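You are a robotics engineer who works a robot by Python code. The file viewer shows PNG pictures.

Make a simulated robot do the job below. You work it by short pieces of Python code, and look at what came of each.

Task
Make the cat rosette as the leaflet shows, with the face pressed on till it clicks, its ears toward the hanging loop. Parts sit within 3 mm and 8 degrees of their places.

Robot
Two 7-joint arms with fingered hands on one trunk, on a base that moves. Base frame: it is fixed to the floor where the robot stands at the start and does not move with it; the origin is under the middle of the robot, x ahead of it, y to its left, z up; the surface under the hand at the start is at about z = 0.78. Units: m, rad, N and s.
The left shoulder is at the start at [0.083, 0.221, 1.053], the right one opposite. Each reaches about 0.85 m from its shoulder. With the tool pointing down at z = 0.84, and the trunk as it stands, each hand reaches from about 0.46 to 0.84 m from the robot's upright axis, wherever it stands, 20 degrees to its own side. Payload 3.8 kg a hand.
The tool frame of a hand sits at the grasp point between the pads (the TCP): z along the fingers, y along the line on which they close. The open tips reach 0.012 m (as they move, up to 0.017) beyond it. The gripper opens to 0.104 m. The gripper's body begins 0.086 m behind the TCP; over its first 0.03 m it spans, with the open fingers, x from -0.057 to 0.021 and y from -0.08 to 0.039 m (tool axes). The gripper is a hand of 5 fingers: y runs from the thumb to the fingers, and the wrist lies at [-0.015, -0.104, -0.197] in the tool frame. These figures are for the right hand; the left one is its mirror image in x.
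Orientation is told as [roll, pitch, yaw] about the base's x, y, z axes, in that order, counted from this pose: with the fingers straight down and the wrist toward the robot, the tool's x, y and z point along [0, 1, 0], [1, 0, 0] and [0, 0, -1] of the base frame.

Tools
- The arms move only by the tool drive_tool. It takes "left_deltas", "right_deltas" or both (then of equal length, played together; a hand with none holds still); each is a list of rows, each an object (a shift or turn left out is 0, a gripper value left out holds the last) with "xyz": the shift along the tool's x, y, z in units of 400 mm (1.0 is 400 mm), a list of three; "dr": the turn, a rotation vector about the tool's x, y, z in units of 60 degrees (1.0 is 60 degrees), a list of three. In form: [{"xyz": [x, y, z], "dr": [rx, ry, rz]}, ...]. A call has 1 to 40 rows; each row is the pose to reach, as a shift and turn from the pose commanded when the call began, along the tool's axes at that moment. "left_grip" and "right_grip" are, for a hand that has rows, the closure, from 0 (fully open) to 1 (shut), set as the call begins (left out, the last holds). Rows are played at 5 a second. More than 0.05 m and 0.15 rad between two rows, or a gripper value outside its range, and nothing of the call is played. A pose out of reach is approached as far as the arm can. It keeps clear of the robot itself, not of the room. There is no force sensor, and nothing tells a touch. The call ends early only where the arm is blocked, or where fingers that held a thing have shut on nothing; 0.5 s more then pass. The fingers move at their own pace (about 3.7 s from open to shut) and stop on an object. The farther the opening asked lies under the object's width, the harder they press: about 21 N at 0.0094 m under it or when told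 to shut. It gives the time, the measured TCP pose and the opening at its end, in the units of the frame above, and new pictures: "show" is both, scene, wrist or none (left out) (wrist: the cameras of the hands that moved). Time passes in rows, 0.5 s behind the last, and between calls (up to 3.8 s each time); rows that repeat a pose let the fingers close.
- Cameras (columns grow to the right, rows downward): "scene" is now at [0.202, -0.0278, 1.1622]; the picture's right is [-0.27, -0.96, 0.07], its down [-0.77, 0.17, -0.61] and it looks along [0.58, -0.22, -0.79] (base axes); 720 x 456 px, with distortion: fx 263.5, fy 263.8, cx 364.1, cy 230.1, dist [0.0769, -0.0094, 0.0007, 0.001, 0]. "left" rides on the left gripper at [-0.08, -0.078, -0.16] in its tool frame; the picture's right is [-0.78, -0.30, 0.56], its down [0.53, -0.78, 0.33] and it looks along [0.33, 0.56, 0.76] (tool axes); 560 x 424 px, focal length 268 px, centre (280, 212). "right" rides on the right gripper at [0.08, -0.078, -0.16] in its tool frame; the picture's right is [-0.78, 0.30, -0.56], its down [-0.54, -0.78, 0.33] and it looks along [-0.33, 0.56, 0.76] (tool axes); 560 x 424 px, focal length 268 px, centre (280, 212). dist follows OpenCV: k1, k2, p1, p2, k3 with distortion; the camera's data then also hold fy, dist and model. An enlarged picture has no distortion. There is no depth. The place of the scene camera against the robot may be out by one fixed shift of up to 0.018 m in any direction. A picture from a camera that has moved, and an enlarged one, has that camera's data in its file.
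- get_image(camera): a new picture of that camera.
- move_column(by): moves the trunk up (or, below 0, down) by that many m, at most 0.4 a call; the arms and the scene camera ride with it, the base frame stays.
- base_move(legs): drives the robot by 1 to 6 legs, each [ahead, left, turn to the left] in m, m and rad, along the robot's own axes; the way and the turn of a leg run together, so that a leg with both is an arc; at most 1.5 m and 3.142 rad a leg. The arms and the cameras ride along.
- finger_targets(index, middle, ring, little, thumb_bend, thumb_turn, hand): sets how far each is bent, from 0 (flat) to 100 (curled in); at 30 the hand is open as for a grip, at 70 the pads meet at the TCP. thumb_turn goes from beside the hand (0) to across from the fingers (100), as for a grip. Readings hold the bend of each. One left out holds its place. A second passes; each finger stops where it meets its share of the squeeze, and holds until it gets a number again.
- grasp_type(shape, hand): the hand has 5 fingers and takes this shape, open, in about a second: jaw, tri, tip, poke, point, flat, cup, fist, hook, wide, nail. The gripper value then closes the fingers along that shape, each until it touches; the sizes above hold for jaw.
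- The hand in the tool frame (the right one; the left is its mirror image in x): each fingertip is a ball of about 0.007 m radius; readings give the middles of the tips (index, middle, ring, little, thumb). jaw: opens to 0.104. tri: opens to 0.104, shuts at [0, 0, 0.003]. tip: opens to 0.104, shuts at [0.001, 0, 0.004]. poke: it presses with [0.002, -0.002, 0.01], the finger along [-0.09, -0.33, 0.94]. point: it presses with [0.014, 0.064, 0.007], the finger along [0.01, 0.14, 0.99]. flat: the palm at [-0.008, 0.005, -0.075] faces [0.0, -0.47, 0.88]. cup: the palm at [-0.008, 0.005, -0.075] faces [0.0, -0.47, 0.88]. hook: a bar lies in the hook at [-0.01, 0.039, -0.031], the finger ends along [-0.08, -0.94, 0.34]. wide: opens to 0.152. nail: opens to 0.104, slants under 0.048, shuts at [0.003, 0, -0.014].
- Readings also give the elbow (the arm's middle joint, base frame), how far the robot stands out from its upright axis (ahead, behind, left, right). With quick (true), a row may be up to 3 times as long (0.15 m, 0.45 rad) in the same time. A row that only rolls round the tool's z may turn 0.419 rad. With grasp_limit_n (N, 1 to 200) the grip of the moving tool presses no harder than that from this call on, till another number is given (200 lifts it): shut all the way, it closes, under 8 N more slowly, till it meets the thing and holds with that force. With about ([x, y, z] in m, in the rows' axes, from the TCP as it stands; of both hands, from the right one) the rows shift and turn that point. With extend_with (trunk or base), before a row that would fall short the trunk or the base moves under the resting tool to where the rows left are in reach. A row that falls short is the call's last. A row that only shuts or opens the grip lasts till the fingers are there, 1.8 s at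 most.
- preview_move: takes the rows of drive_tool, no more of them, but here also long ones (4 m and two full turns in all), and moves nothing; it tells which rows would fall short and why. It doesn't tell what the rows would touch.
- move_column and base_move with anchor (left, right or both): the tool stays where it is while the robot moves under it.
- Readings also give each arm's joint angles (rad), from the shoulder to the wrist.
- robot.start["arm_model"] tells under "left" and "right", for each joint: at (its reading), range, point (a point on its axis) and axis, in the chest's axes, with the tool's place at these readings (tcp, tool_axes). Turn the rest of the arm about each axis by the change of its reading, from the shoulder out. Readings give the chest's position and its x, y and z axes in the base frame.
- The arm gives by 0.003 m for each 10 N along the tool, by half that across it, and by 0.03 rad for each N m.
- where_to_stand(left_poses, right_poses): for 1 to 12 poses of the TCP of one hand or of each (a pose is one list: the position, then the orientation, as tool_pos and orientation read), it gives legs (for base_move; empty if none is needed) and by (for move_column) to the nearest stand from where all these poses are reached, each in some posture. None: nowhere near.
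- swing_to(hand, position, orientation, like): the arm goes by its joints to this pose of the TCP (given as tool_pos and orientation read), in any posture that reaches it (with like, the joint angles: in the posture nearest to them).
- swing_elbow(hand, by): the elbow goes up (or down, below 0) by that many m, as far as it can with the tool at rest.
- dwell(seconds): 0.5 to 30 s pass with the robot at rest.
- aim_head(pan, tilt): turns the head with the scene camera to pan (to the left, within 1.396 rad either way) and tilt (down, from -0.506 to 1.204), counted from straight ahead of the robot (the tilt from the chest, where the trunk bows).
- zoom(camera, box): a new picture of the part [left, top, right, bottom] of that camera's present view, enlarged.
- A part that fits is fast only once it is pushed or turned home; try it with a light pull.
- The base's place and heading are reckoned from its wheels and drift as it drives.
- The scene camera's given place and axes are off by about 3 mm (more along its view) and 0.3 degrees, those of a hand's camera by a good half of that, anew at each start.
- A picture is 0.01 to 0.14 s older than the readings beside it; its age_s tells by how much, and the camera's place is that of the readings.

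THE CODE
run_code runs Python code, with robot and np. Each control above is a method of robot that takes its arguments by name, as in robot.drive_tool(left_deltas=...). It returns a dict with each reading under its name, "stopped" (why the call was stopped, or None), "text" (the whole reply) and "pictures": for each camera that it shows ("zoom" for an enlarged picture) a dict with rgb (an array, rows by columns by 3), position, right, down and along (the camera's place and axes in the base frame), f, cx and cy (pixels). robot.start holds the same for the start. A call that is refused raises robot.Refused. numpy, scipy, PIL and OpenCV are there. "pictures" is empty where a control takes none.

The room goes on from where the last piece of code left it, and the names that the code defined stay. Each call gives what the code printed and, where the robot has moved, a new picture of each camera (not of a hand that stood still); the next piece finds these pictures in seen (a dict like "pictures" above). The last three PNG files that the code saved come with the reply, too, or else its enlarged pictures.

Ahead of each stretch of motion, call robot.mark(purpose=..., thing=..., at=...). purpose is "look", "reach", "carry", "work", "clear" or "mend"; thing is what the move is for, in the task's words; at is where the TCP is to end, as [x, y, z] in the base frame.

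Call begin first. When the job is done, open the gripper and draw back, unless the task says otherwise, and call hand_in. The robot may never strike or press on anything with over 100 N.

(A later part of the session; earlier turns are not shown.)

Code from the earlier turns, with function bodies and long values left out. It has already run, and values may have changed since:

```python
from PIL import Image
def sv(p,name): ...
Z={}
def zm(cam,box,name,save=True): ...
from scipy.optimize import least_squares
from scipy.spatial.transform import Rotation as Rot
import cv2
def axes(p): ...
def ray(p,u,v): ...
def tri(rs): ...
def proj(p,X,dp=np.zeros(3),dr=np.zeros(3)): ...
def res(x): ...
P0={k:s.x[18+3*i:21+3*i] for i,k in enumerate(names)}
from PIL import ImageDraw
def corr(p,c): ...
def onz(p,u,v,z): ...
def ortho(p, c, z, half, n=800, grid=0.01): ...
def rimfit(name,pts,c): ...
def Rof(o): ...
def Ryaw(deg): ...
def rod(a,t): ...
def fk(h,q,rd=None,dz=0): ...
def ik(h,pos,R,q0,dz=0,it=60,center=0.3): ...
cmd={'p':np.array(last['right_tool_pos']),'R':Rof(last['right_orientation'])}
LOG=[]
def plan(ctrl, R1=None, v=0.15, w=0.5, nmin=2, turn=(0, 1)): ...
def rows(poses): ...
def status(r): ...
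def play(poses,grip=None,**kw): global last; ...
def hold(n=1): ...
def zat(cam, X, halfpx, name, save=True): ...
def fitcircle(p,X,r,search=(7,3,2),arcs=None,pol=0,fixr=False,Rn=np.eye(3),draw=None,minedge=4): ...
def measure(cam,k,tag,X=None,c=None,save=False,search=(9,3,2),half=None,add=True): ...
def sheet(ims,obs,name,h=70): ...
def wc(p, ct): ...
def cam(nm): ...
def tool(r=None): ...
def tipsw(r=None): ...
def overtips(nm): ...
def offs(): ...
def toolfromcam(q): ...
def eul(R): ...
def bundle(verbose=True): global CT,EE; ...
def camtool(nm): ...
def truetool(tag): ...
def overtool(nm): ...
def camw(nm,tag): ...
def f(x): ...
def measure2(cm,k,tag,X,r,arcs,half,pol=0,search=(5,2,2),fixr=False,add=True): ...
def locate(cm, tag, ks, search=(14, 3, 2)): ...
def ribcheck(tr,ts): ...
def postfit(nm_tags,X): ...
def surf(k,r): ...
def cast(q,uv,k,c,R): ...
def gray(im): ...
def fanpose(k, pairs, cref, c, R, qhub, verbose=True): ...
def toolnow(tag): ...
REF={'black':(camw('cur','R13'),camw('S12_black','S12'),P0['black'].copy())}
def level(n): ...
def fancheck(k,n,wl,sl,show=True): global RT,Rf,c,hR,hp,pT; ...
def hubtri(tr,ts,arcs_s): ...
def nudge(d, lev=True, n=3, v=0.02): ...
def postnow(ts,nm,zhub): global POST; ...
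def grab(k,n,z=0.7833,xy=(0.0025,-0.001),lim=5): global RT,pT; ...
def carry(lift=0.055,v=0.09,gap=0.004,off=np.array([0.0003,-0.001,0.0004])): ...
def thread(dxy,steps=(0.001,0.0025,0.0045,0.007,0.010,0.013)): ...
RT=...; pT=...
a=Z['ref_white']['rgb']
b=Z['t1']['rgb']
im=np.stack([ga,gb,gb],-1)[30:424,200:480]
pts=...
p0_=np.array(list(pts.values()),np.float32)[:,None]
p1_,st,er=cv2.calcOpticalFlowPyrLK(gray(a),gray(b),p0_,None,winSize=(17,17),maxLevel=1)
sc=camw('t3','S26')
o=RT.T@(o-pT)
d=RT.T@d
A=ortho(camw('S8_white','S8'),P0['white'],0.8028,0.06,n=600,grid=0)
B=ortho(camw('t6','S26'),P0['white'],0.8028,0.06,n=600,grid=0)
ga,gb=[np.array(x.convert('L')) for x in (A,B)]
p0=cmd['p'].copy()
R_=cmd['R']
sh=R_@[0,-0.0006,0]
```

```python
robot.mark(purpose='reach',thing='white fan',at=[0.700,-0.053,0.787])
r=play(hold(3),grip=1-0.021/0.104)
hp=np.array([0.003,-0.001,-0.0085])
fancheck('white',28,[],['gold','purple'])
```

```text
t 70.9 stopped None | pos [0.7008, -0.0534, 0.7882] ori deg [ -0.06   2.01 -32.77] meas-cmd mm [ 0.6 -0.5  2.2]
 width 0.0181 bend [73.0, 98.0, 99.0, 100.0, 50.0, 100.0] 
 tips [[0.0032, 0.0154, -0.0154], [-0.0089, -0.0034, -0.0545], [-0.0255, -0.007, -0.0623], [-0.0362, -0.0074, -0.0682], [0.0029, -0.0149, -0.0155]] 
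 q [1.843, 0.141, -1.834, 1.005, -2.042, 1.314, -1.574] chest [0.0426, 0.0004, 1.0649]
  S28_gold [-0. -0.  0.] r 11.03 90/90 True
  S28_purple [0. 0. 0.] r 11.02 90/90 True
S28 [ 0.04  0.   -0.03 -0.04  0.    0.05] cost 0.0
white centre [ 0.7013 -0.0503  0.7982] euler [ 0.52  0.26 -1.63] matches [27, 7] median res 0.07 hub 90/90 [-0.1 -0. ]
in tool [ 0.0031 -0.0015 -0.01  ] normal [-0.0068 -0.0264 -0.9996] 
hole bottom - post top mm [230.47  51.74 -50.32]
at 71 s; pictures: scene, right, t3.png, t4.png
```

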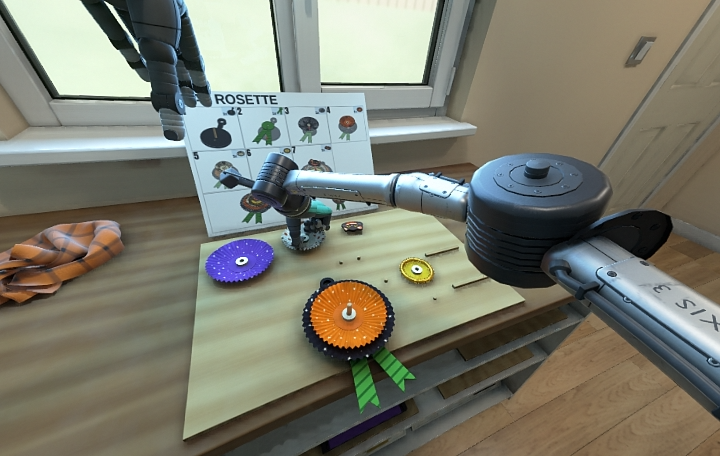

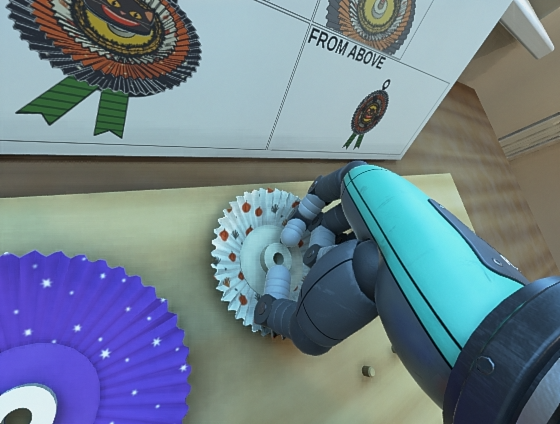

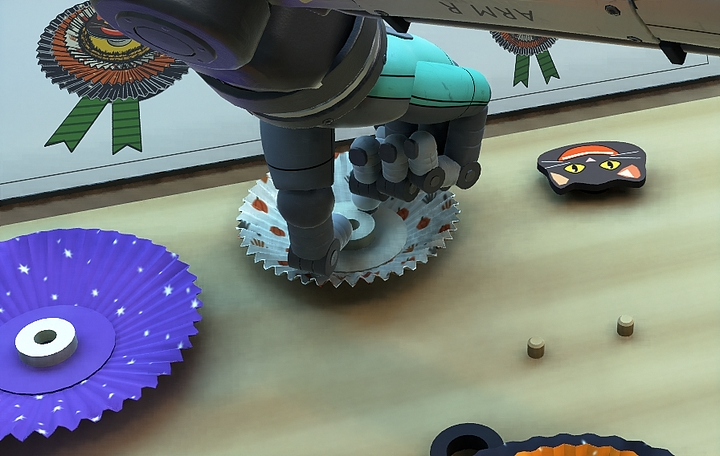

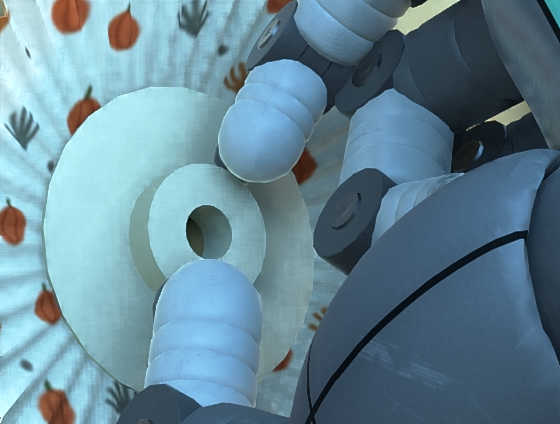

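```python
robot.mark(purpose='carry',thing='white fan',at=[0.470,-0.105,0.815])
p0=cmd['p'].copy(); R_=cmd['R']
r=play([(p0+[0,0,dz],R_) for dz in (0,0,0,0,0.001,0.003,0.008,0.015,0.023,0.029)],grip=1.0,grasp_limit_n=5)
hp=np.array([0.0035,-0.002,-0.0095])
try: fancheck('white',29,[],['gold','purple'])
except Exception as e: print(e)
```

```text
t 73.0 stopped stopped in row 9 (right hand): the held thing left the tool; the commanded pose is now the measured one | pos [0.7006, -0.0539, 0.8038] ori deg [ -0.23   2.06 -32.89] meas-cmd mm [  0.4  -1.  -11.2]
 width 0.0 bend [76.0, 93.0, 95.0, 96.0, 52.0, 100.0] 
 tips [[0.0049, 0.0049, -0.013], [-0.0082, -0.0043, -0.0468], [-0.0251, -0.0072, -0.0546], [-0.0371, -0.0072, -0.0614], [0.003, -0.0069, -0.0142]] 
 q [1.871, 0.152, -1.82, 1.025, -2.026, 1.339, -1.587] chest [0.0428, 0.0005, 1.0649]
time_s: 73.0
left_tool_pos: [0.5552, 0.0577, 1.0965]
left_orientation: [-0.002, 0.001, -0.001]
left_width: 0.1037
left_shape: jaw
left_bend: [30.0, 30.0, 30.0, 30.0, 30.0, 97.0]
left_fingertips: [[-0.0059, 0.0577, 0.0033], [0.0108, 0.0582, 0.0043], [0.0279, 0.0602, 0.0003], [0.0434, 0.0571, -0.0187], [-0.0005, -0.0591, 0.0017]]
left_joint angles: [1.827, 0.356, -0.841, 1.653, 0.946, -2.007, 0.929]
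left_elbow: [0.3623, 0.3027, 1.0756]
right_tool_pos: [0.7006, -0.0539, 0.8038]
right_orientation: [-0.004, 0.036, -0.574]
right_width: 0.0
right_shape: nail
right_bend: [76.0, 93.0, 95.0, 96.0, 52.0, 100.0]
right_fingertips: [[0.0049, 0.0049, -0.013], [-0.0082, -0.0043, -0.0468], [-0.0251, -0.0072, -0.0546], [-0.0371, -0.0072, -0.0614], [0.003, -0.0069, -0.0142]]
right_joint angles: [1.871, 0.152, -1.82, 1.025, -2.026, 1.339, -1.587]
right_elbow: [0.3752, -0.2371, 1.0604]
right joints allow a turn about the tool's z of: [0.524, -1.047]
trunk travel left (down, up): [-0.144, 0.313]
robot x, y, heading: [0.0022, 0.0043, 0.002]
stands out: [0.75, 0.316, 0.378, 0.313]
chest position: [0.0428, 0.0005, 1.0649]
chest axes: [[0.9675, 0.0, -0.2528], [0.0, 1.0, -0.0001], [0.2528, 0.0001, 0.9675]]
head pan, tilt: [-0.278, 0.4]
stopped in row 9 (right hand): the held thing left the tool; the commanded pose is now the measured one
  S29_gold [-0.  0.  0.] r 11.03 90/90 True
  S29_purple [0. 0. 0.] r 11.03 90/90 True
S29 [ 0.01 -0.02 -0.01 -0.04  0.01  0.01] cost 0.0
white centre [ 0.6985 -0.0448  0.8234] euler [13.24 24.66  7.52] matches [6, 0] median res 0.01 hub 23/90 [-0.  0.]
in tool [ 0.0068 -0.0073 -0.0185] normal [ 0.0856  0.4258 -0.9008] 
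hole bottom - post top mm [224.26  58.57 -24.15]
at 73 s; pictures: scene, right, t3.png, t4.png
```

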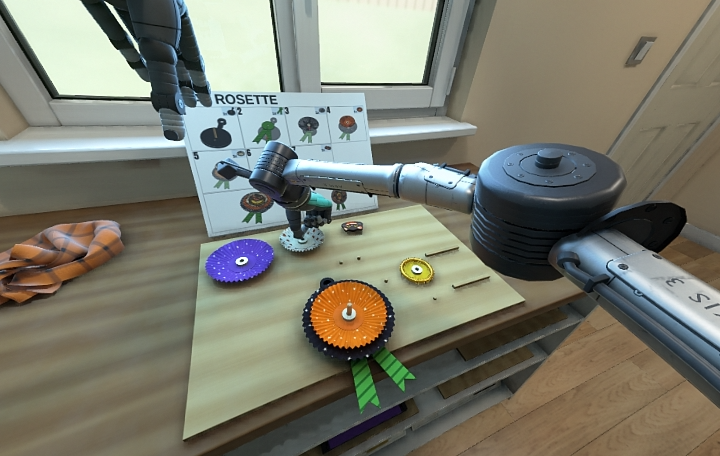

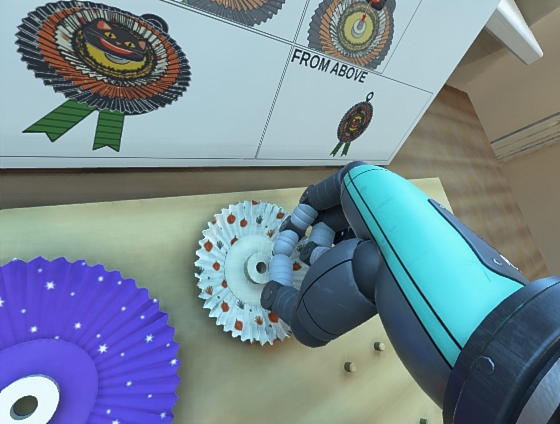

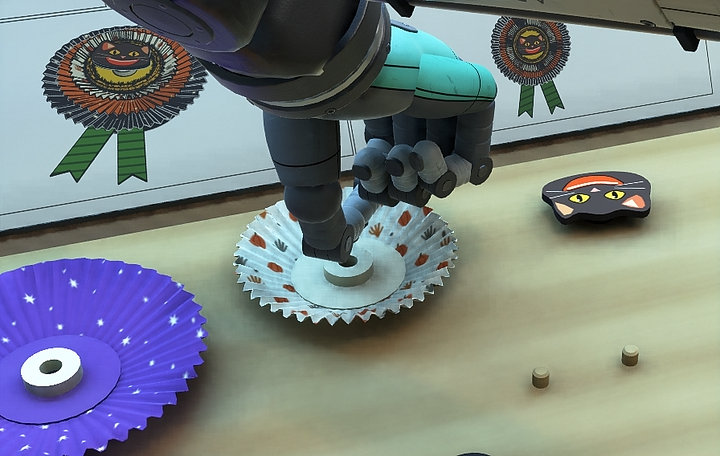

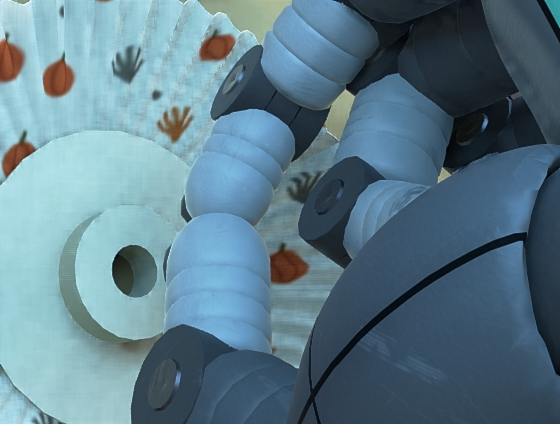

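```python
cmd['p'],cmd['R']=tool()
sc=camw('t3','S29'); X=onz(sc,349,270,0.7909)
f_=fitcircle(sc,X,0.0254,arcs=[(110,300)],search=(8,3,2),fixr=True,minedge=1.5); print(f_)
P0['white']=np.r_[f_[0][:2],0.7969]
robot.mark(purpose='mend',thing='white fan',at=[float(P0['white'][0]),float(P0['white'][1]),0.804])
Rg=Ryaw(-33); HG=np.array([-0.004,0.0,0])
r=play(plan([np.r_[P0['white'][:2],0.826]-Rg@HG],Rg,v=0.04),grip=0.75)
r=robot.grasp_type(shape='wide',hand='right'); last=r; status(r)
r=play(hold(2),grip=1-0.116/0.152)
pT,RT=locate('right','R30',['white']); print('hub in tool',RT.T@(P0['white']-pT))
zm('right',[150,170,410,367],'t4',False); overtool('t4'); zat('scene',P0['white'],60,'t3')
```

```text
(array([ 0.6975, -0.0465,  0.7909]), 0.0254, array([348.8085, 271.3655]), '55/64')
t 74.3 stopped None | pos [0.6995, -0.0448, 0.8265] ori deg [  0.23  -0.06 -32.72] meas-cmd mm [-0.2 -1.6  0.5]
 width 0.0257 bend [71.0, 93.0, 95.0, 96.0, 50.0, 100.0] 
 tips [[0.0021, 0.0195, -0.0147], [-0.0083, -0.0046, -0.047], [-0.0246, -0.0068, -0.0564], [-0.0359, -0.008, -0.0617], [0.0031, -0.0209, -0.0152]] 
 q [1.909, 0.141, -1.819, 1.054, -2.039, 1.372, -1.557] chest [0.0428, 0.0003, 1.0649]
t 75.2 stopped None | pos [0.6997, -0.045, 0.8261] ori deg [  0.23   0.06 -32.89] meas-cmd mm [-0.  -1.8  0.1]
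 width 0.1493 bend [16.0, 19.0, 20.0, 14.0, 0.0, 100.0] 
 tips [[0.0065, 0.0809, -0.0129], [-0.0122, 0.0792, -0.0107], [-0.0277, 0.0752, -0.0113], [-0.0456, 0.069, -0.027], [-0.0004, -0.0826, -0.0128]] 
 q [1.909, 0.141, -1.819, 1.052, -2.039, 1.372, -1.559] chest [0.0429, 0.0004, 1.0649]
t 76.8 stopped None | pos [0.6996, -0.0449, 0.8262] ori deg [  0.23  -0.06 -32.89] meas-cmd mm [-0.1 -1.7  0.2]
 width 0.115 bend [27.0, 27.0, 26.0, 27.0, 14.0, 97.0] 
 tips [[0.0059, 0.0646, -0.0012], [-0.0113, 0.0649, 0.0011], [-0.0285, 0.0653, -0.0026], [-0.042, 0.0589, -0.0214], [-0.0001, -0.0641, -0.0022]] 
 q [1.909, 0.141, -1.819, 1.052, -2.039, 1.372, -1.557] chest [0.0428, 0.0004, 1.0649]
  R30_white [2.1 0.2 0. ] r 4.31 90/90 True
R30 [-1.67 -0.57 -0.72 -0.36  1.39 -0.89] cost 1.9
true tool [ 0.6992 -0.0441  0.8266] [  0.2732  -0.0644 -32.8642] -cmd [-0.52 -0.98  0.58]
hub in tool [-0.003  -0.0001  0.0297]
at 77 s; pictures: scene, right, t4.png, t3.png
```

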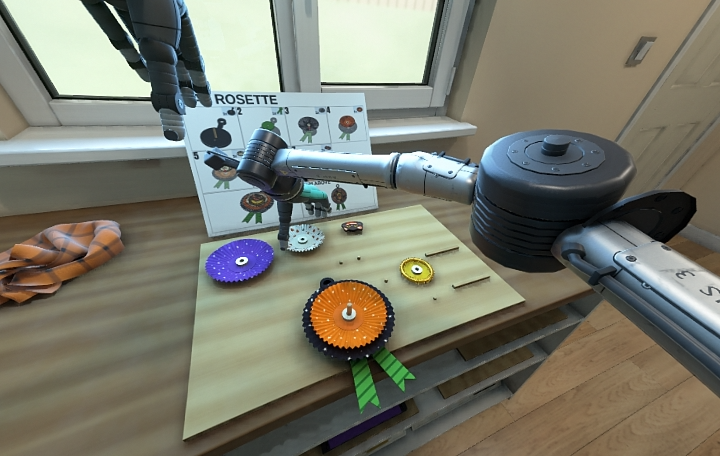

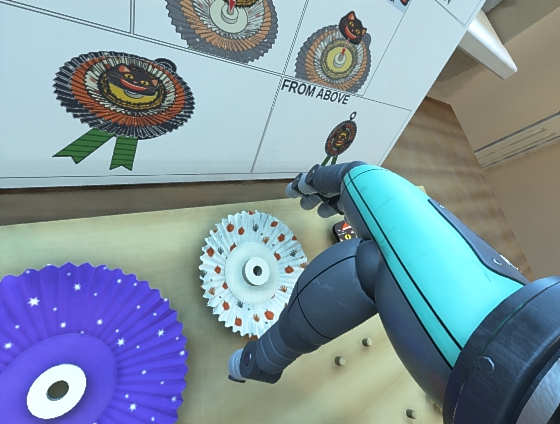

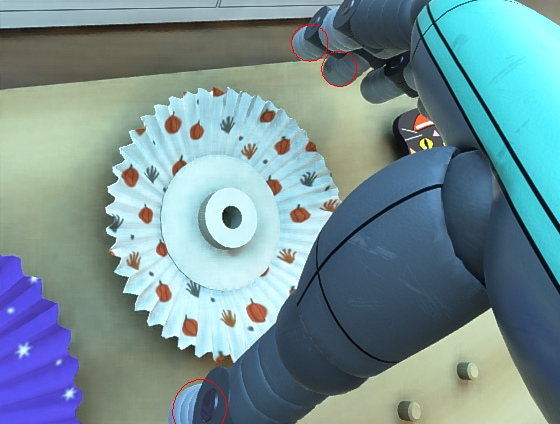

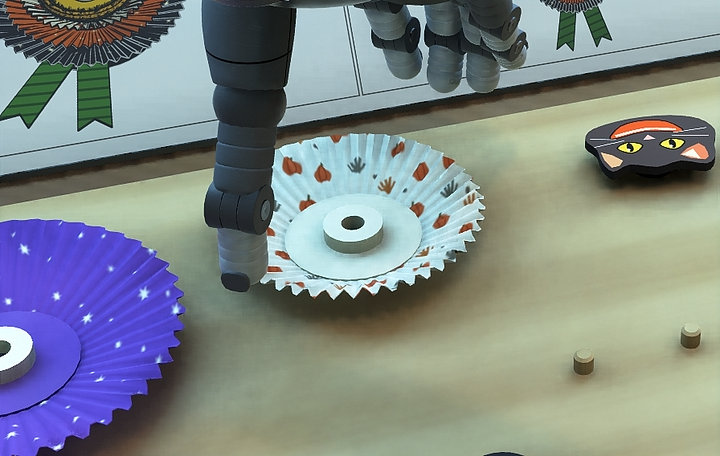

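```python
zm('right',[130,150,410,362],'ref_white',False); locate('scene','S30',['gold','purple']); zat('scene',P0['white'],60,'ref_white_s',False)
REF['white']=(camw('ref_white','R30'),camw('ref_white_s','S30'),P0['white'].copy())
robot.mark(purpose='reach',thing='white fan',at=[0.699,-0.044,0.8035])
r=play(plan([cmd['p']+[0.0003,0.0006,0.8035-pT[2]]],v=0.03))
r=play(hold(4),grip=1.0,grasp_limit_n=3)
hp=np.array([-0.0035,0,0.0066]); hR=RT.T
try: fancheck('white',31,[],['gold','purple'])
except Exception as e: print(e)
overtool('t5')
```

```text
S30_gold [-0.1  0.   0. ] r 11.03 90/90 True
  S30_purple [ 0. -0.  0.] r 11.02 90/90 True
S30 [-0.   -0.    0.02 -0.06 -0.    0.06] cost 0.0
t 78.1 stopped None | pos [0.6987, -0.0422, 0.804] ori deg [  0.23   0.06 -32.89] meas-cmd mm [-1.3  0.4  1.1]
 width 0.1152 bend [28.0, 27.0, 26.0, 27.0, 14.0, 97.0] 
 tips [[0.0063, 0.0638, -0.0008], [-0.0113, 0.0649, 0.0011], [-0.0285, 0.0653, -0.0026], [-0.0417, 0.0593, -0.0202], [-0.0001, -0.0641, -0.0022]] 
 q [1.873, 0.127, -1.836, 1.033, -2.058, 1.34, -1.538] chest [0.0428, 0.0004, 1.0649]
t 80.3 stopped None | pos [0.6998, -0.0421, 0.8033] ori deg [  0.23   0.06 -32.89] meas-cmd mm [-0.2  0.5  0.4]
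 width 0.0836 bend [41.0, 42.0, 44.0, 46.0, 35.0, 98.0] 
 tips [[0.0062, 0.0458, 0.0037], [-0.0109, 0.0443, 0.0034], [-0.0271, 0.0416, 0.0003], [-0.0434, 0.0412, -0.012], [-0.0004, -0.0519, 0.0036]] 
 q [1.873, 0.127, -1.836, 1.033, -2.058, 1.34, -1.538] chest [0.0428, 0.0004, 1.0649]
  S31_gold [-0.  0.  0.] r 11.03 90/90 True
  S31_purple [ 0. -0.  0.] r 11.04 90/90 True
S31 [-0.01  0.    0.01 -0.05  0.01  0.06] cost 0.0
white centre [ 0.6968 -0.0475  0.7968] euler [ 10.6  -11.74   5.27] matches [0, 1] median res 0.00 hub 15/90 [ 0. -0.]
in tool [-0.0055  0.0004  0.0069] normal [-0.2641 -0.0435 -0.9635] 
hole bottom - post top mm [227.46  56.11 -51.41]
at 80 s; pictures: scene, right, t3.png, t4.png, t5.png
```

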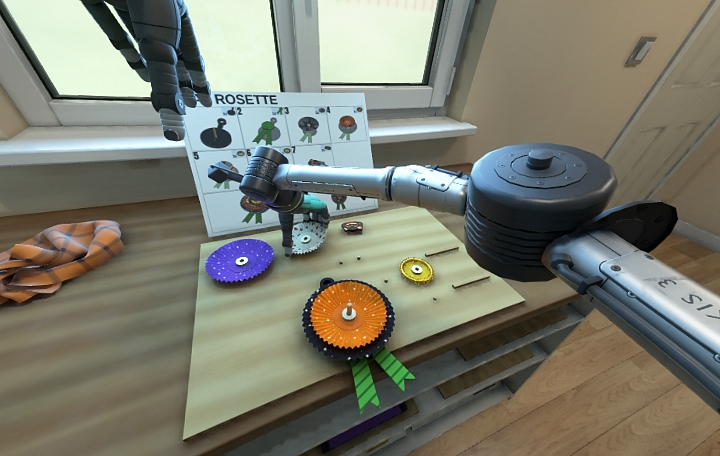

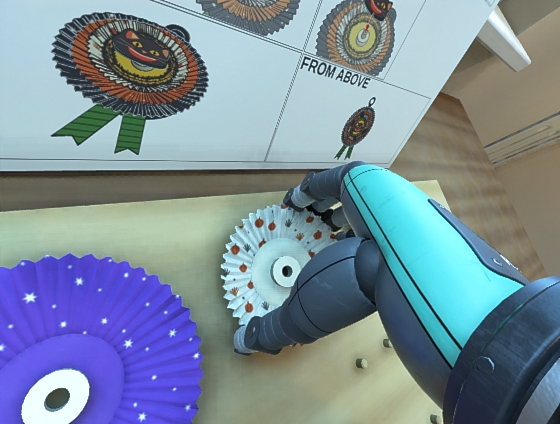

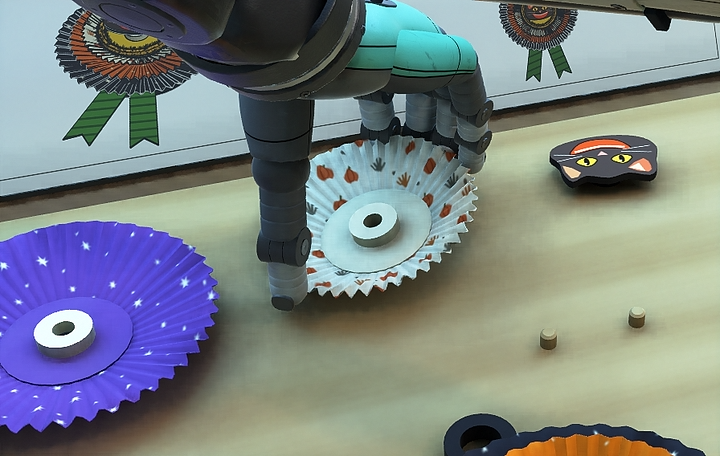

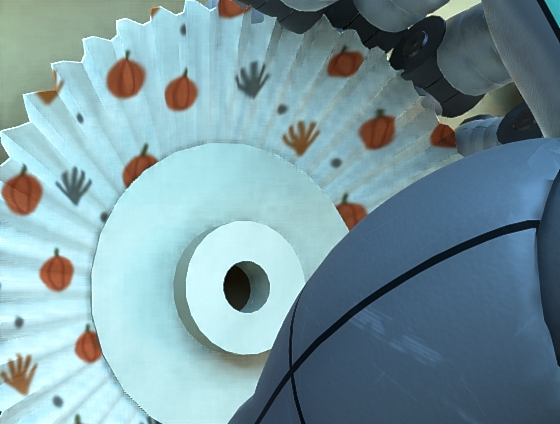

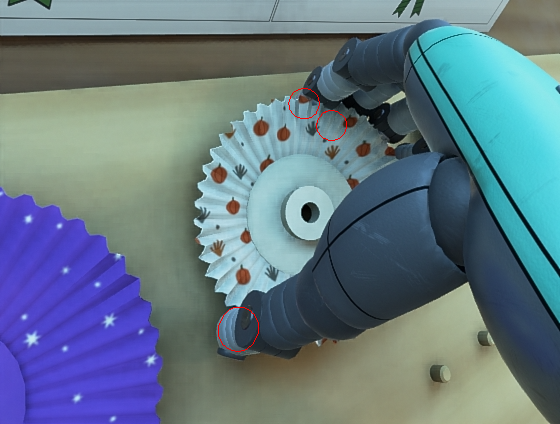

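```python
def fanpose_init(k,tr,ts,uvw,uvs,n0):
    qw=camw('t4',tr); sc=camw('t3',ts)
    c,e=tri([ray(qw,*uvw),ray(sc,*uvs)]); print(c,e,RT.T@(c-pT)); return c
c=fanpose_init('white','R31','S31',(246.5,287),(372.5,220.5),None)
qr=REF['white'][0]; qc=camw('t5','R31')
sv(Z['ref_white'],'a.png')
# pumpkins: reference picture (t4 of the last step, box 150..410) -> present t5
sc=camw('t3','S31'); sr=REF['white'][1]
ms=[((322.5,174),(325,172)),((356.5,166),(352,176)),((411,168),(430,167)),((470,215),(466,216))]
sv(Z['ref_white_s'],'b.png')
```

```text
[ 0.6919 -0.0529  0.8024] [np.float64(0.09), np.float64(0.09)] [-0.0127 -0.0008  0.0013]
at 80 s; pictures: a.png, b.png
```

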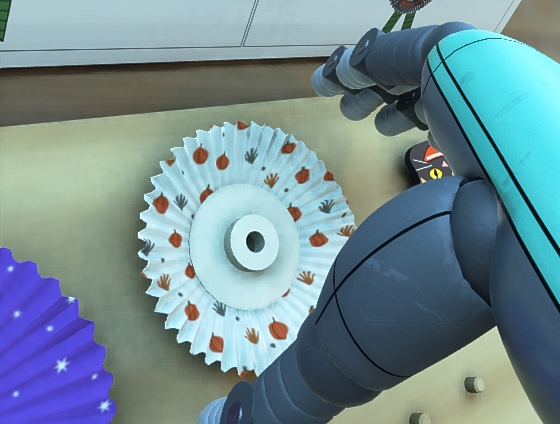

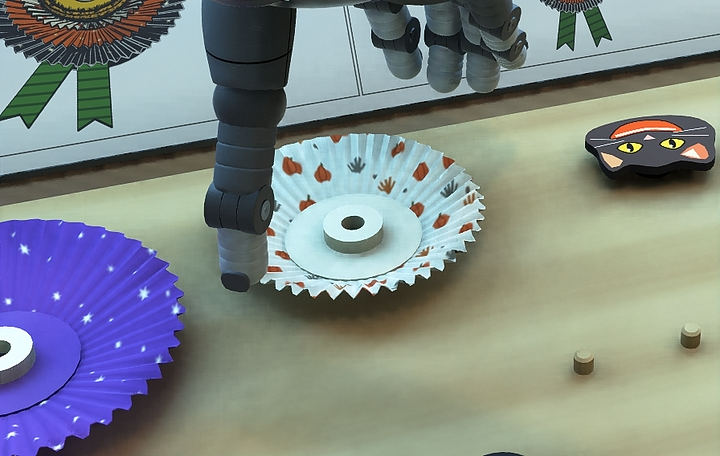

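```python
ms=[((200,156),(261,128)),((222,161),(283,134)),((161,204),(219,174)),((176,240),(235,204)),((216,343),(244,276)),((318,239),(365,146)),((288,149),(351,121)),((272,180),(333,152)),((219,309),(273,273))]
Xm,_=cast(qr,[m[0] for m in ms],'white',REF['white'][2],np.eye(3))
s=least_squares(lambda x:(proj(qc,Xm@Rot.from_rotvec(x).as_matrix().T+c)-[m[1] for m in ms]).ravel(),np.zeros(3)); print(np.degrees(s.x),s.fun.round(1))
Rf=Rot.from_rotvec(s.x).as_matrix(); hp=RT.T@(c-pT); hR=RT.T@Rf
fancheck('white',31,[],['gold','purple'],show=False)
T=(tipsw()-c)@Rf
for t in T: print('tip in fan frame: r %.4f z %.4f az %.0f'%(np.linalg.norm(t[:2]),t[2],np.degrees(np.arctan2(t[1],t[0]))))
a=np.linspace(0,6.3,100); print('lowest',(c+np.c_[0.0254*np.cos(a),0.0254*np.sin(a),0*a-0.008]@Rf.T)[:,2].min())
zat('scene',c,30,'t1'); zm('right',[205,290,300,362],'t2')
```

```text
[-12.9749 -32.6035   7.7031] [ 2.8 10.5  4.4  2.1  1.2 18.2 -0.7 10.6 18.6 21.8  9.1 51.9  9.7 -1.4  5.4 -7.2 -3.4 -9.8]
  S31_gold [-0.  0.  0.] r 11.03 90/90 True
  S31_purple [ 0. -0.  0.] r 11.04 90/90 True
S31 [-0.01  0.    0.02 -0.05  0.01  0.06] cost 0.0
white centre [ 0.6918 -0.0529  0.8022] euler [-12.15  -6.33  -2.65] matches [26, 23] median res 0.24 hub 90/90 [-0.5  0.3]
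in tool [-0.0127 -0.0008  0.0015] normal [ 0.1318 -0.199  -0.9711] 
hole bottom - post top mm [221.81  47.33 -46.04]
tip in fan frame: r 0.0498 z -0.0094 az -5
tip in fan frame: r 0.0439 z -0.0110 az -25
tip in fan frame: r 0.0435 z -0.0096 az -47
tip in fan frame: r 0.0532 z 0.0003 az -65
tip in fan frame: r 0.0519 z 0.0094 az 136
lowest 0.788449587974341
at 80 s; pictures: t1.png, t2.png
```

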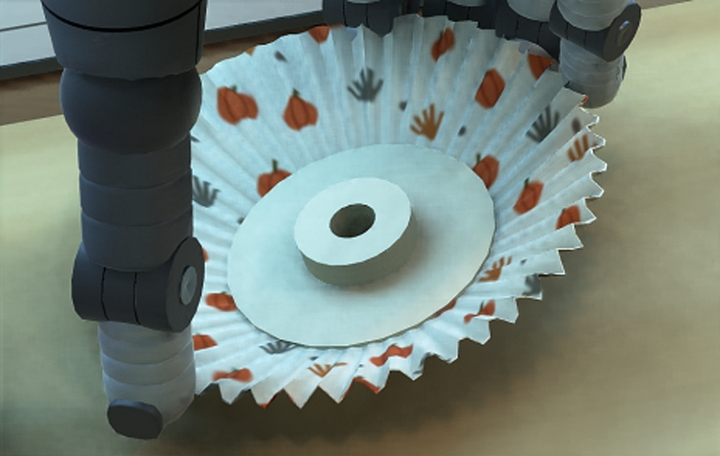

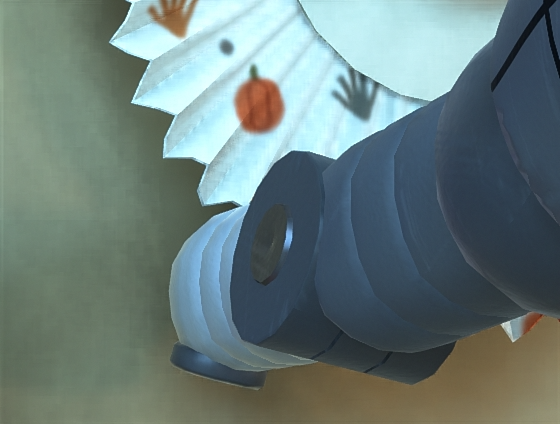

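```python
def onx(q,u,v,x):
    o,d=ray(q,u,v); return o+d*(x-o[0])/d[0]
print('thumb cap',onx(camtool('t2'),270,243,0.0095),last['right_fingertips'][4])
print('index cap',onx(camtool('t5'),313,80,0.0145),last['right_fingertips'][0])
print('index cap, open 115',onx(camtool('ref_white'),332,58,0.0145),'thumb',onx(camtool('ref_white'),233,411,0.0095))
zm('right',[265,175,360,247],'t1')
for l in LOG[-9:]:
    p,R,_,_=fk('right',l[1]['right_joint angles'],l[1]); print(l[1]['time_s'],p,eul(R).round(2),eul(l[0]['R']).round(2))
```

```text
thumb cap [ 0.0095 -0.0516 -0.0191] [-0.0004, -0.0519, 0.0036]
index cap [ 0.0145  0.0449 -0.0148] [0.0062, 0.0458, 0.0037]
index cap, open 115 [ 0.0145  0.0612 -0.0165] thumb [ 0.0095 -0.0634 -0.0235]
66.6 [ 0.7005 -0.0515  0.8022] [ -0.28   2.06 -32.76] [  0.   2. -33.]
67.7 [ 0.7013 -0.054   0.7894] [  0.02   1.85 -32.84] [  0.   2. -33.]
69.6 [ 0.7008 -0.0541  0.7898] [ -0.08   1.83 -32.9 ] [  0.   2. -33.]
70.9 [ 0.6995 -0.0528  0.7877] [ -0.15   1.94 -32.85] [  0.   2. -33.]
73.0 [ 0.6986 -0.0525  0.8051] [ -0.16   2.09 -32.73] [  0.   2. -33.]
74.3 [ 0.6981 -0.0439  0.8274] [  0.18  -0.14 -32.86] [  0.   0. -33.]
76.8 [ 0.6985 -0.0444  0.8275] [  0.19  -0.16 -32.97] [  0.   0. -33.]
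78.1 [ 0.6988 -0.0419  0.8048] [  0.32  -0.11 -32.85] [  0.   0. -33.]
80.3 [ 0.6988 -0.0419  0.8049] [  0.33  -0.11 -32.85] [  0.   0. -33.]
at 80 s; pictures: t1.png
```

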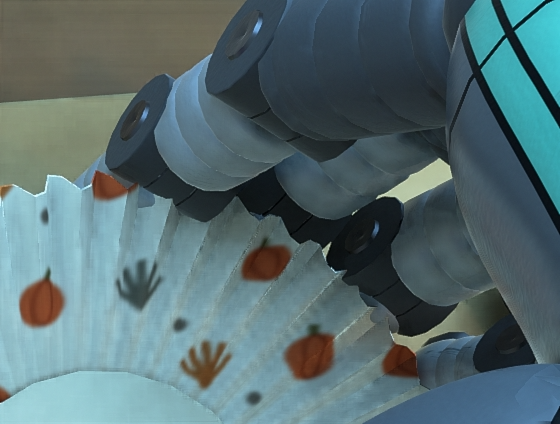

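```python
qt=camtool('t1')
for nm,uv,xs in [('index',(136,120),(0.012,0.0145,0.017)),('ring',(362,240),(-0.016,-0.019,-0.022)),('index pip',(243,35),(0.012,0.0145,0.017))]:
    for x in xs:
        X=onx(qt,*uv,x); t=Rf.T@(pT+RT@(X-[0.008,0,0])-c); print(nm,X,'r %.4f z %.4f'%(np.linalg.norm(t[:2]),t[2]))
zat('scene',pT+RT@[-0.015,0.04,-0.01],22,'t3',False); overtips('t3')
sc=camw('t3','S31'); im=Image.fromarray(sc['rgb']); d=ImageDraw.Draw(im)
for X in tipsw():
    u,v=proj(sc,X); rr=0.007*sc['f']/np.linalg.norm(X-sc['position']); d.ellipse([u-rr,v-rr,u+rr,v+rr],outline='red')
im.save('t3.png')
```

```text
index [ 0.012   0.0506 -0.0077] r 0.0548 z 0.0009
index [ 0.0145  0.0458 -0.0133] r 0.0520 z 0.0076
index [ 0.017   0.0411 -0.0189] r 0.0494 z 0.0143
ring [-0.016   0.0425 -0.0242] r 0.0494 z 0.0148
ring [-0.019   0.0463 -0.0199] r 0.0528 z 0.0095
ring [-0.022   0.05   -0.0157] r 0.0562 z 0.0043
index pip [ 0.012   0.0537 -0.0289] r 0.0612 z 0.0209
index pip [ 0.0145  0.0489 -0.0338] r 0.0580 z 0.0269
index pip [ 0.017   0.044  -0.0386] r 0.0548 z 0.0329
at 80 s; pictures: t3.png
```

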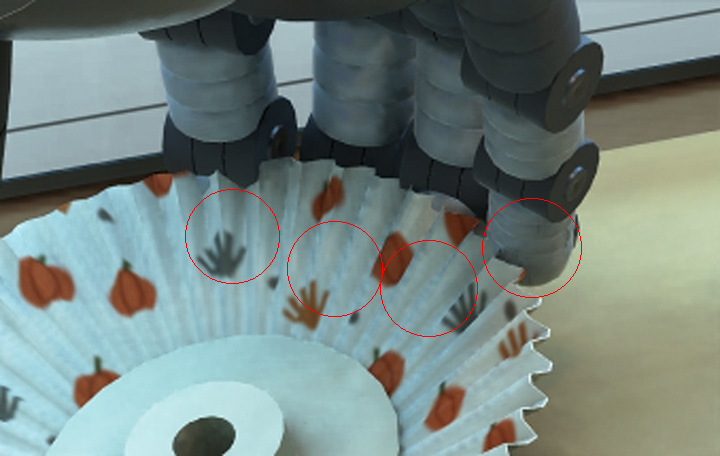

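```python
robot.mark(purpose='mend',thing='white fan',at=[0.694,-0.052,0.787])
p0=cmd['p'].copy(); R_=cmd['R']
r=play([(p0+[0,0,dz],R_) for dz in (0,0,0,0,0,0,0.003,0.010,0.018,0.022)],grip=1-0.125/0.152)
r=robot.grasp_type(shape='nail',hand='right'); last=r; status(r)
locate('scene','S32',['gold','purple']); zat('scene',P0['white'],60,'t3'); zm('right',[200,205,330,303],'t4')
```

```text
t 83.7 stopped None | pos [0.6982, -0.0412, 0.825] ori deg [  0.23  -0.06 -32.89] meas-cmd mm [-1.8  1.4  0.1]
 width 0.1257 bend [25.0, 25.0, 23.0, 19.0, 0.0, 100.0] 
 tips [[0.0065, 0.0682, -0.0031], [-0.0115, 0.0687, -0.003], [-0.0272, 0.07, -0.0054], [-0.0424, 0.065, -0.0246], [-0.0004, -0.0703, -0.0039]] 
 q [1.906, 0.134, -1.819, 1.049, -2.039, 1.37, -1.555] chest [0.0428, 0.0004, 1.0649]
t 84.6 stopped None | pos [0.6982, -0.041, 0.825] ori deg [  0.23  -0.06 -32.89] meas-cmd mm [-1.8  1.6  0.1]
 width 0.092 bend [30.0, 90.0, 91.0, 93.0, 35.0, 98.0] 
 tips [[0.0, 0.0584, 0.0023], [-0.0083, -0.0025, -0.0419], [-0.0249, -0.0061, -0.0482], [-0.0358, -0.0092, -0.0561], [-0.0007, -0.0597, 0.0008]] 
 q [1.906, 0.134, -1.819, 1.049, -2.039, 1.372, -1.555] chest [0.0428, 0.0004, 1.0649]
  S32_gold [-0.1  0.   0. ] r 11.03 90/90 True
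  S32_purple [ 0. -0.  0.] r 11.02 90/90 True
S32 [-0.01 -0.    0.02 -0.06 -0.    0.06] cost 0.0
at 89 s; pictures: scene, right, t3.png, t4.png
```

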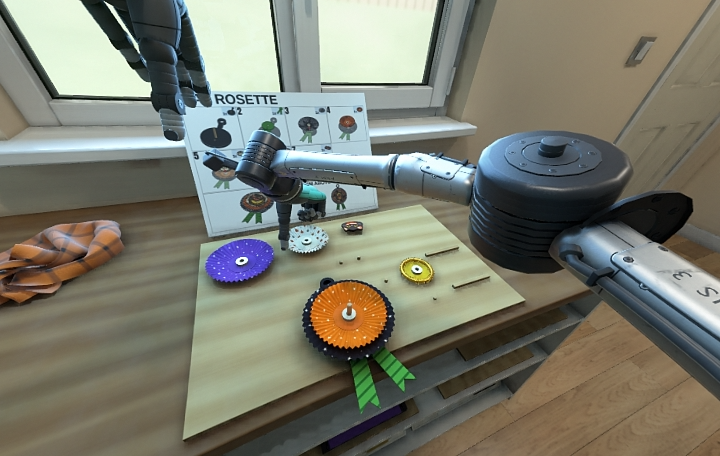

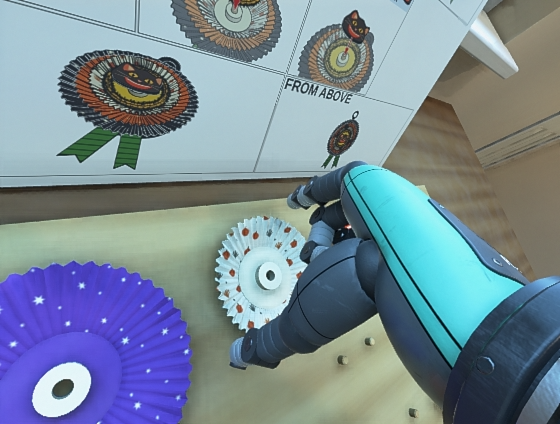

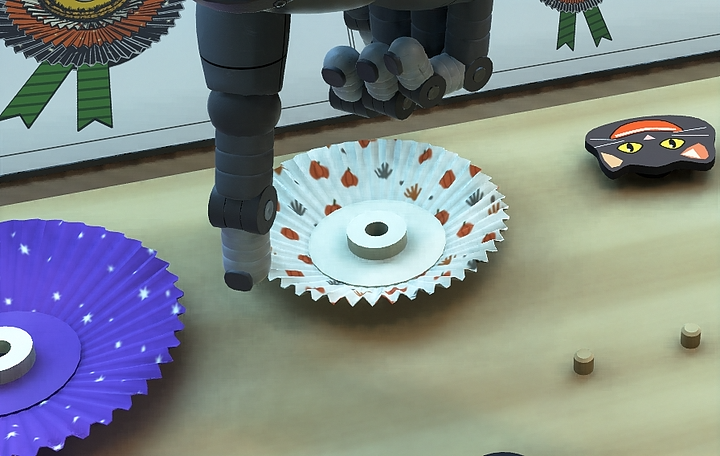

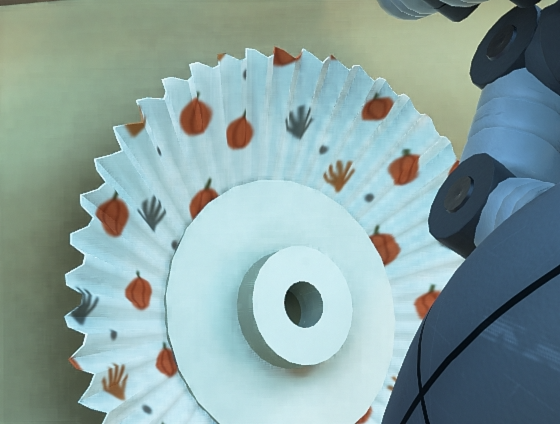

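```python
sc=camw('t3','S32'); f_=fitcircle(sc,onz(sc,376,229,0.7969),0.0043,pol=1,search=(5,3,2)); print(f_); P0['white']=f_[0]
Z['ref_white_s']=Z['t3']
Rg=Ryaw(-33)@Rot.from_euler('x',7.0,degrees=True).as_matrix()
HG=np.array([0.003,-0.0018,-0.0105])
tg=P0['white']-Rg@HG-[0,-0.0003,0.0005]
r=play(plan([np.r_[tg[:2],0.823]],Rg,nmin=10),grip=1-0.024/0.104,grasp_limit_n=8)
if r['right_width']<0.04:
    r=play(plan([tg+[0,0,0.010]],v=0.03))
pT,RT=locate('right','R33',['white']); print('hub in tool after descent',RT.T@(P0['white']+[0,0,0.010]-pT))
zm('right',[130,150,410,362],'ref_white',False); zm('right',[230,205,360,303],'unloaded')
REF['white']=(camw('ref_white','R33'),camw('ref_white_s','S32'),P0['white'].copy())
```

```text
(array([ 0.6922, -0.0548,  0.7969]), np.float64(0.0042552489674460535), array([376.6677, 229.0397]), '90/90')
t 93.1 stopped None | pos [0.6907, -0.0576, 0.8234] ori deg [  0.11   6.59 -32.83] meas-cmd mm [-0.3 -0.3  0.4]
 width 0.0242 bend [71.0, 93.0, 95.0, 96.0, 50.0, 100.0] 
 tips [[0.0035, 0.0194, -0.0134], [-0.0097, -0.0041, -0.0477], [-0.0249, -0.0065, -0.0547], [-0.0355, -0.0083, -0.0619], [0.0032, -0.0194, -0.0146]] 
 q [1.895, 0.192, -1.772, 1.042, -1.948, 1.379, -1.646] chest [0.0429, 0.0004, 1.0649]
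t 94.4 stopped None | pos [0.6925, -0.0584, 0.7963] ori deg [  0.11   6.7  -32.83] meas-cmd mm [ 1.5 -1.1  0.5]
 width 0.0243 bend [71.0, 93.0, 95.0, 96.0, 50.0, 100.0] 
 tips [[0.0035, 0.0194, -0.0134], [-0.0097, -0.0041, -0.0477], [-0.0249, -0.0065, -0.0547], [-0.0372, -0.0086, -0.0625], [0.0022, -0.0202, -0.015]] 
 q [1.855, 0.185, -1.792, 1.03, -1.97, 1.339, -1.627] chest [0.0429, 0.0004, 1.0649]
  R33_white [ 1.6 -0.3  0. ] r 4.34 90/90 True
R33 [-1.49  0.07 -0.75 -0.96 -0.18 -0.49] cost 6.9
true tool [ 0.6906 -0.0578  0.7965] [  0.1348   6.8278 -32.8463] -cmd [-0.4  -0.51  0.76]
hub in tool after descent [ 0.0034 -0.0015 -0.0103]
at 94 s; pictures: scene, right, unloaded.png
```

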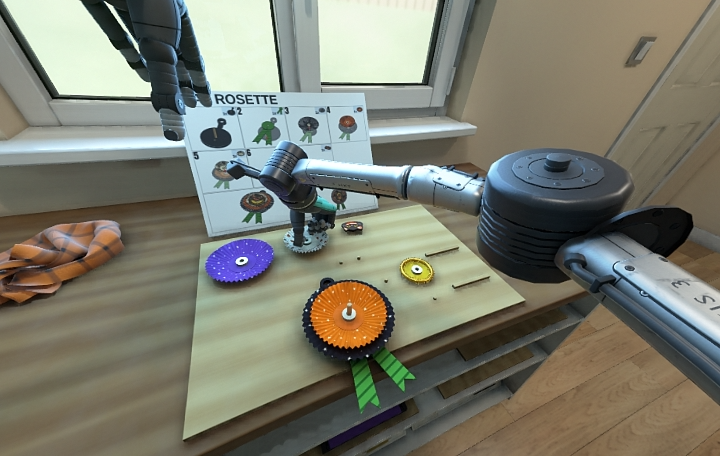

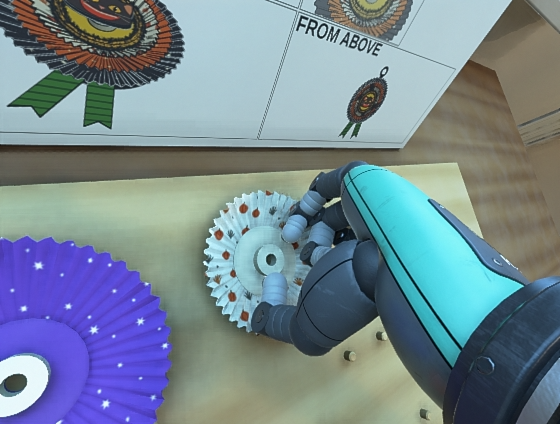

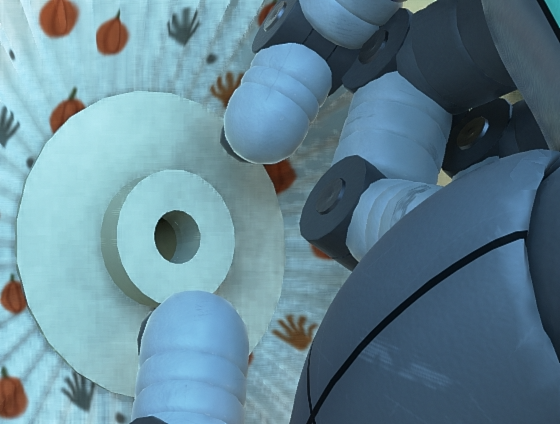

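```python
r=play(plan([cmd['p']+[0,0.0002,-0.0113]],v=0.015))
hp=np.array([0.003,-0.0015,-0.0095]); hR=RT.T
fancheck('white',34,[],['gold','purple'])
def defl(a='unloaded',b='t4'):
    A,B=gray(Z[a]['rgb']),gray(Z[b]['rgb'])
    for nm,(u,v,w,h) in {'thumb':(192,365,30,35),'index':(287,85,22,22)}.items():
        cc=cv2.matchTemplate(B[v-h-15:v+h+15,u-w-15:u+w+15],A[v-h:v+h,u-w:u+w],cv2.TM_CCOEFF_NORMED); j,i=np.unravel_index(cc.argmax(),cc.shape); print(nm,i-15,j-15,cc.max())
    ga,gb=[cv2.cvtColor(Z[x]['rgb'],cv2.COLOR_RGB2GRAY) for x in (a,b)]; Image.fromarray(np.stack([ga,gb,gb],-1)).save('a.png')
defl()
for l in LOG[-2:]:
    p,R,_,_=fk('right',l[1]['right_joint angles'],l[1]); print(l[1]['time_s'],(p-l[0]['p'])*1000,eul(R).round(2))
```

```text
t 95.7 stopped None | pos [0.6902, -0.0549, 0.7895] ori deg [  0.23   6.47 -32.89] meas-cmd mm [-0.8  2.2  5. ]
 width 0.0228 bend [72.0, 93.0, 95.0, 96.0, 50.0, 100.0] 
 tips [[0.0037, 0.0192, -0.0148], [-0.0097, -0.0041, -0.0477], [-0.0249, -0.0065, -0.0547], [-0.0372, -0.0086, -0.0625], [0.0022, -0.0202, -0.015]] 
 q [1.841, 0.176, -1.798, 1.019, -1.979, 1.325, -1.621] chest [0.0434, -0.0002, 1.0659]
  S34_gold [-0.  0.  0.] r 11.03 90/90 True
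  S34_purple [ 0. -0.  0.] r 11.03 90/90 True
S34 [-0.01  0.    0.02 -0.04 -0.    0.05] cost 0.0
white centre [ 0.694  -0.0559  0.7978] euler [ 0.99  0.67 -1.79] matches [25, 8] median res 0.12 hub 90/90 [-0.1 -0. ]
in tool [ 0.0018  0.0021 -0.0082] normal [-0.0058 -0.0949 -0.9955] 
hole bottom - post top mm [223.07  46.2  -50.74]
thumb 5 4 0.7633566
index -2 6 0.87078255
94.4 [-1.0017 -0.2353  1.6231] [  0.1    6.72 -32.9 ]
95.7 [0.3876 0.9313 6.2645] [  0.21   6.52 -32.78]
at 96 s; pictures: scene, right, t3.png, t4.png, a.png
```

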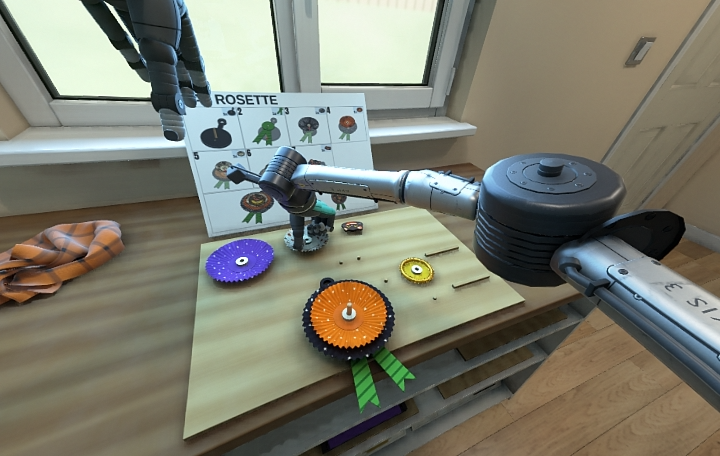

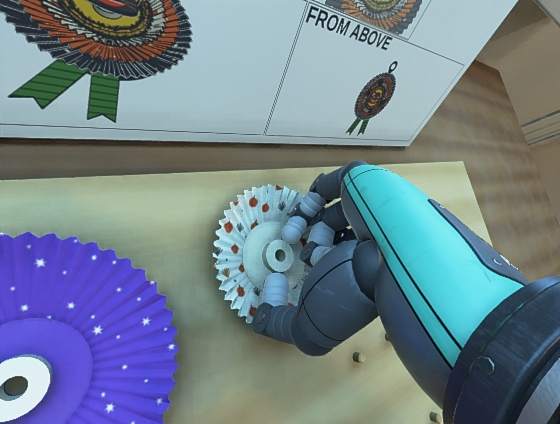

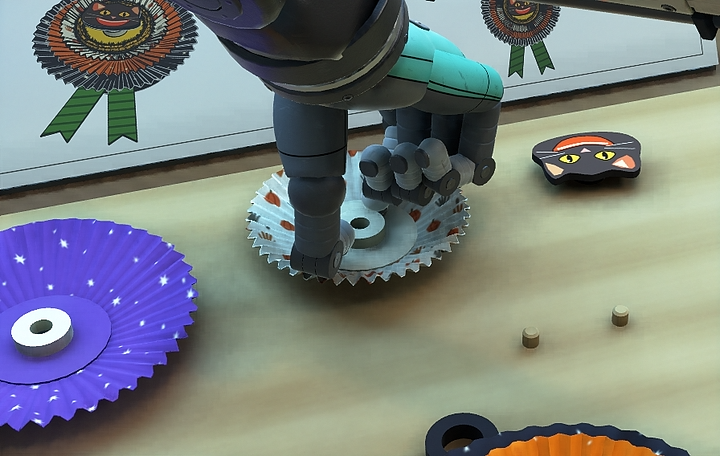

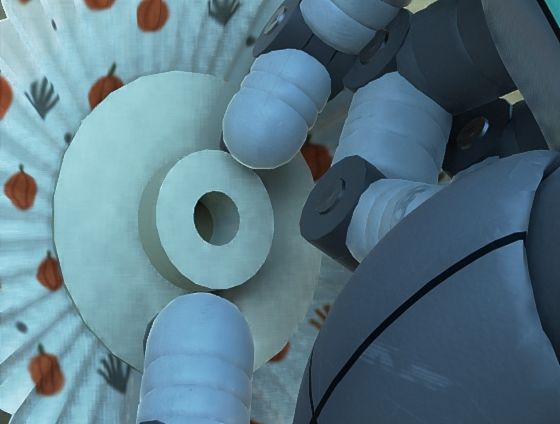

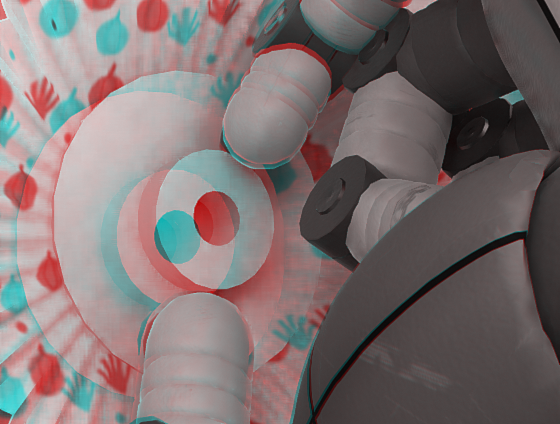

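```python
robot.mark(purpose='mend',thing='white fan',at=[0.695,-0.057,0.801])
Rg=Ryaw(-33); HG=np.array([0.0,-0.0015,0.0045])
tg=np.r_[c[:2],0.7969]-Rg@HG
r=play(plan([cmd['p']+[0,0,0.02],np.r_[tg[:2],0.821]],Rg,v=0.04,turn=(0.3,1)))
r=robot.grasp_type(shape='tri',hand='right'); last=r
r=play(hold(8),grip=1-0.0255/0.104)
locate('scene','S35',['gold','purple']); zat('scene',P0['white'],60,'t3'); sc=camw('t3','S35')
f_=fitcircle(sc,np.r_[c[:2],0.7909],0.0254,arcs=[(190,330)],search=(8,3,2),fixr=True,minedge=1.5); print(f_)
P0['white']=np.r_[f_[0][:2],0.7969]
pT,RT=locate('right','R35',['white']); print('hub in tool',RT.T@(P0['white']-pT))
zm('right',[215,215,335,306],'unloaded',False); overtool('unloaded')
```

```text
t 97.9 stopped None | pos [0.697, -0.0571, 0.822] ori deg [  0.11  -0.11 -32.95] meas-cmd mm [ 1.8 -0.4  1. ]
 width 0.0255 bend [71.0, 93.0, 95.0, 96.0, 50.0, 100.0] 
 tips [[0.0011, 0.0202, -0.0132], [-0.0097, -0.0041, -0.0477], [-0.0249, -0.0065, -0.0547], [-0.0372, -0.0086, -0.0625], [0.0029, -0.0198, -0.0142]] 
 q [1.909, 0.185, -1.826, 1.105, -2.047, 1.367, -1.545] chest [0.0447, 0.0001, 1.0645]
t 102.3 stopped None | pos [0.6972, -0.0574, 0.8218] ori deg [  0.11  -0.11 -32.95] meas-cmd mm [ 2.  -0.7  0.8]
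 width 0.0258 bend [60.0, 60.0, 95.0, 96.0, 60.0, 100.0] 
 tips [[0.0087, 0.0204, 0.0036], [-0.0091, 0.0201, 0.0029], [-0.0249, -0.0065, -0.0547], [-0.0358, -0.0081, -0.0624], [-0.0003, -0.0213, 0.004]] 
 q [1.909, 0.185, -1.826, 1.105, -2.047, 1.367, -1.545] chest [0.0447, 0.0, 1.0645]
  S35_gold [-0.1  0.   0. ] r 11.02 90/90 True
  S35_purple [ 0. -0.  0.] r 11.02 90/90 True
S35 [-0.01 -0.    0.03 -0.06 -0.    0.06] cost 0.0
(array([ 0.6966, -0.0585,  0.7909]), 0.0254, array([362.8169, 226.7905]), '45/47')
  R35_white [-0.5 -1.   0. ] r 4.32 90/90 True
R35 [ 0.65  0.66 -0.69 -0.24 -0.59 -1.26] cost 2.0
true tool [ 0.6962 -0.0566  0.8216] [  0.1488  -0.0369 -32.8737] -cmd [0.92 0.15 0.55]
hub in tool [-0.0014  0.0014  0.0247]
at 102 s; pictures: scene, right, t3.png, unloaded.png
```

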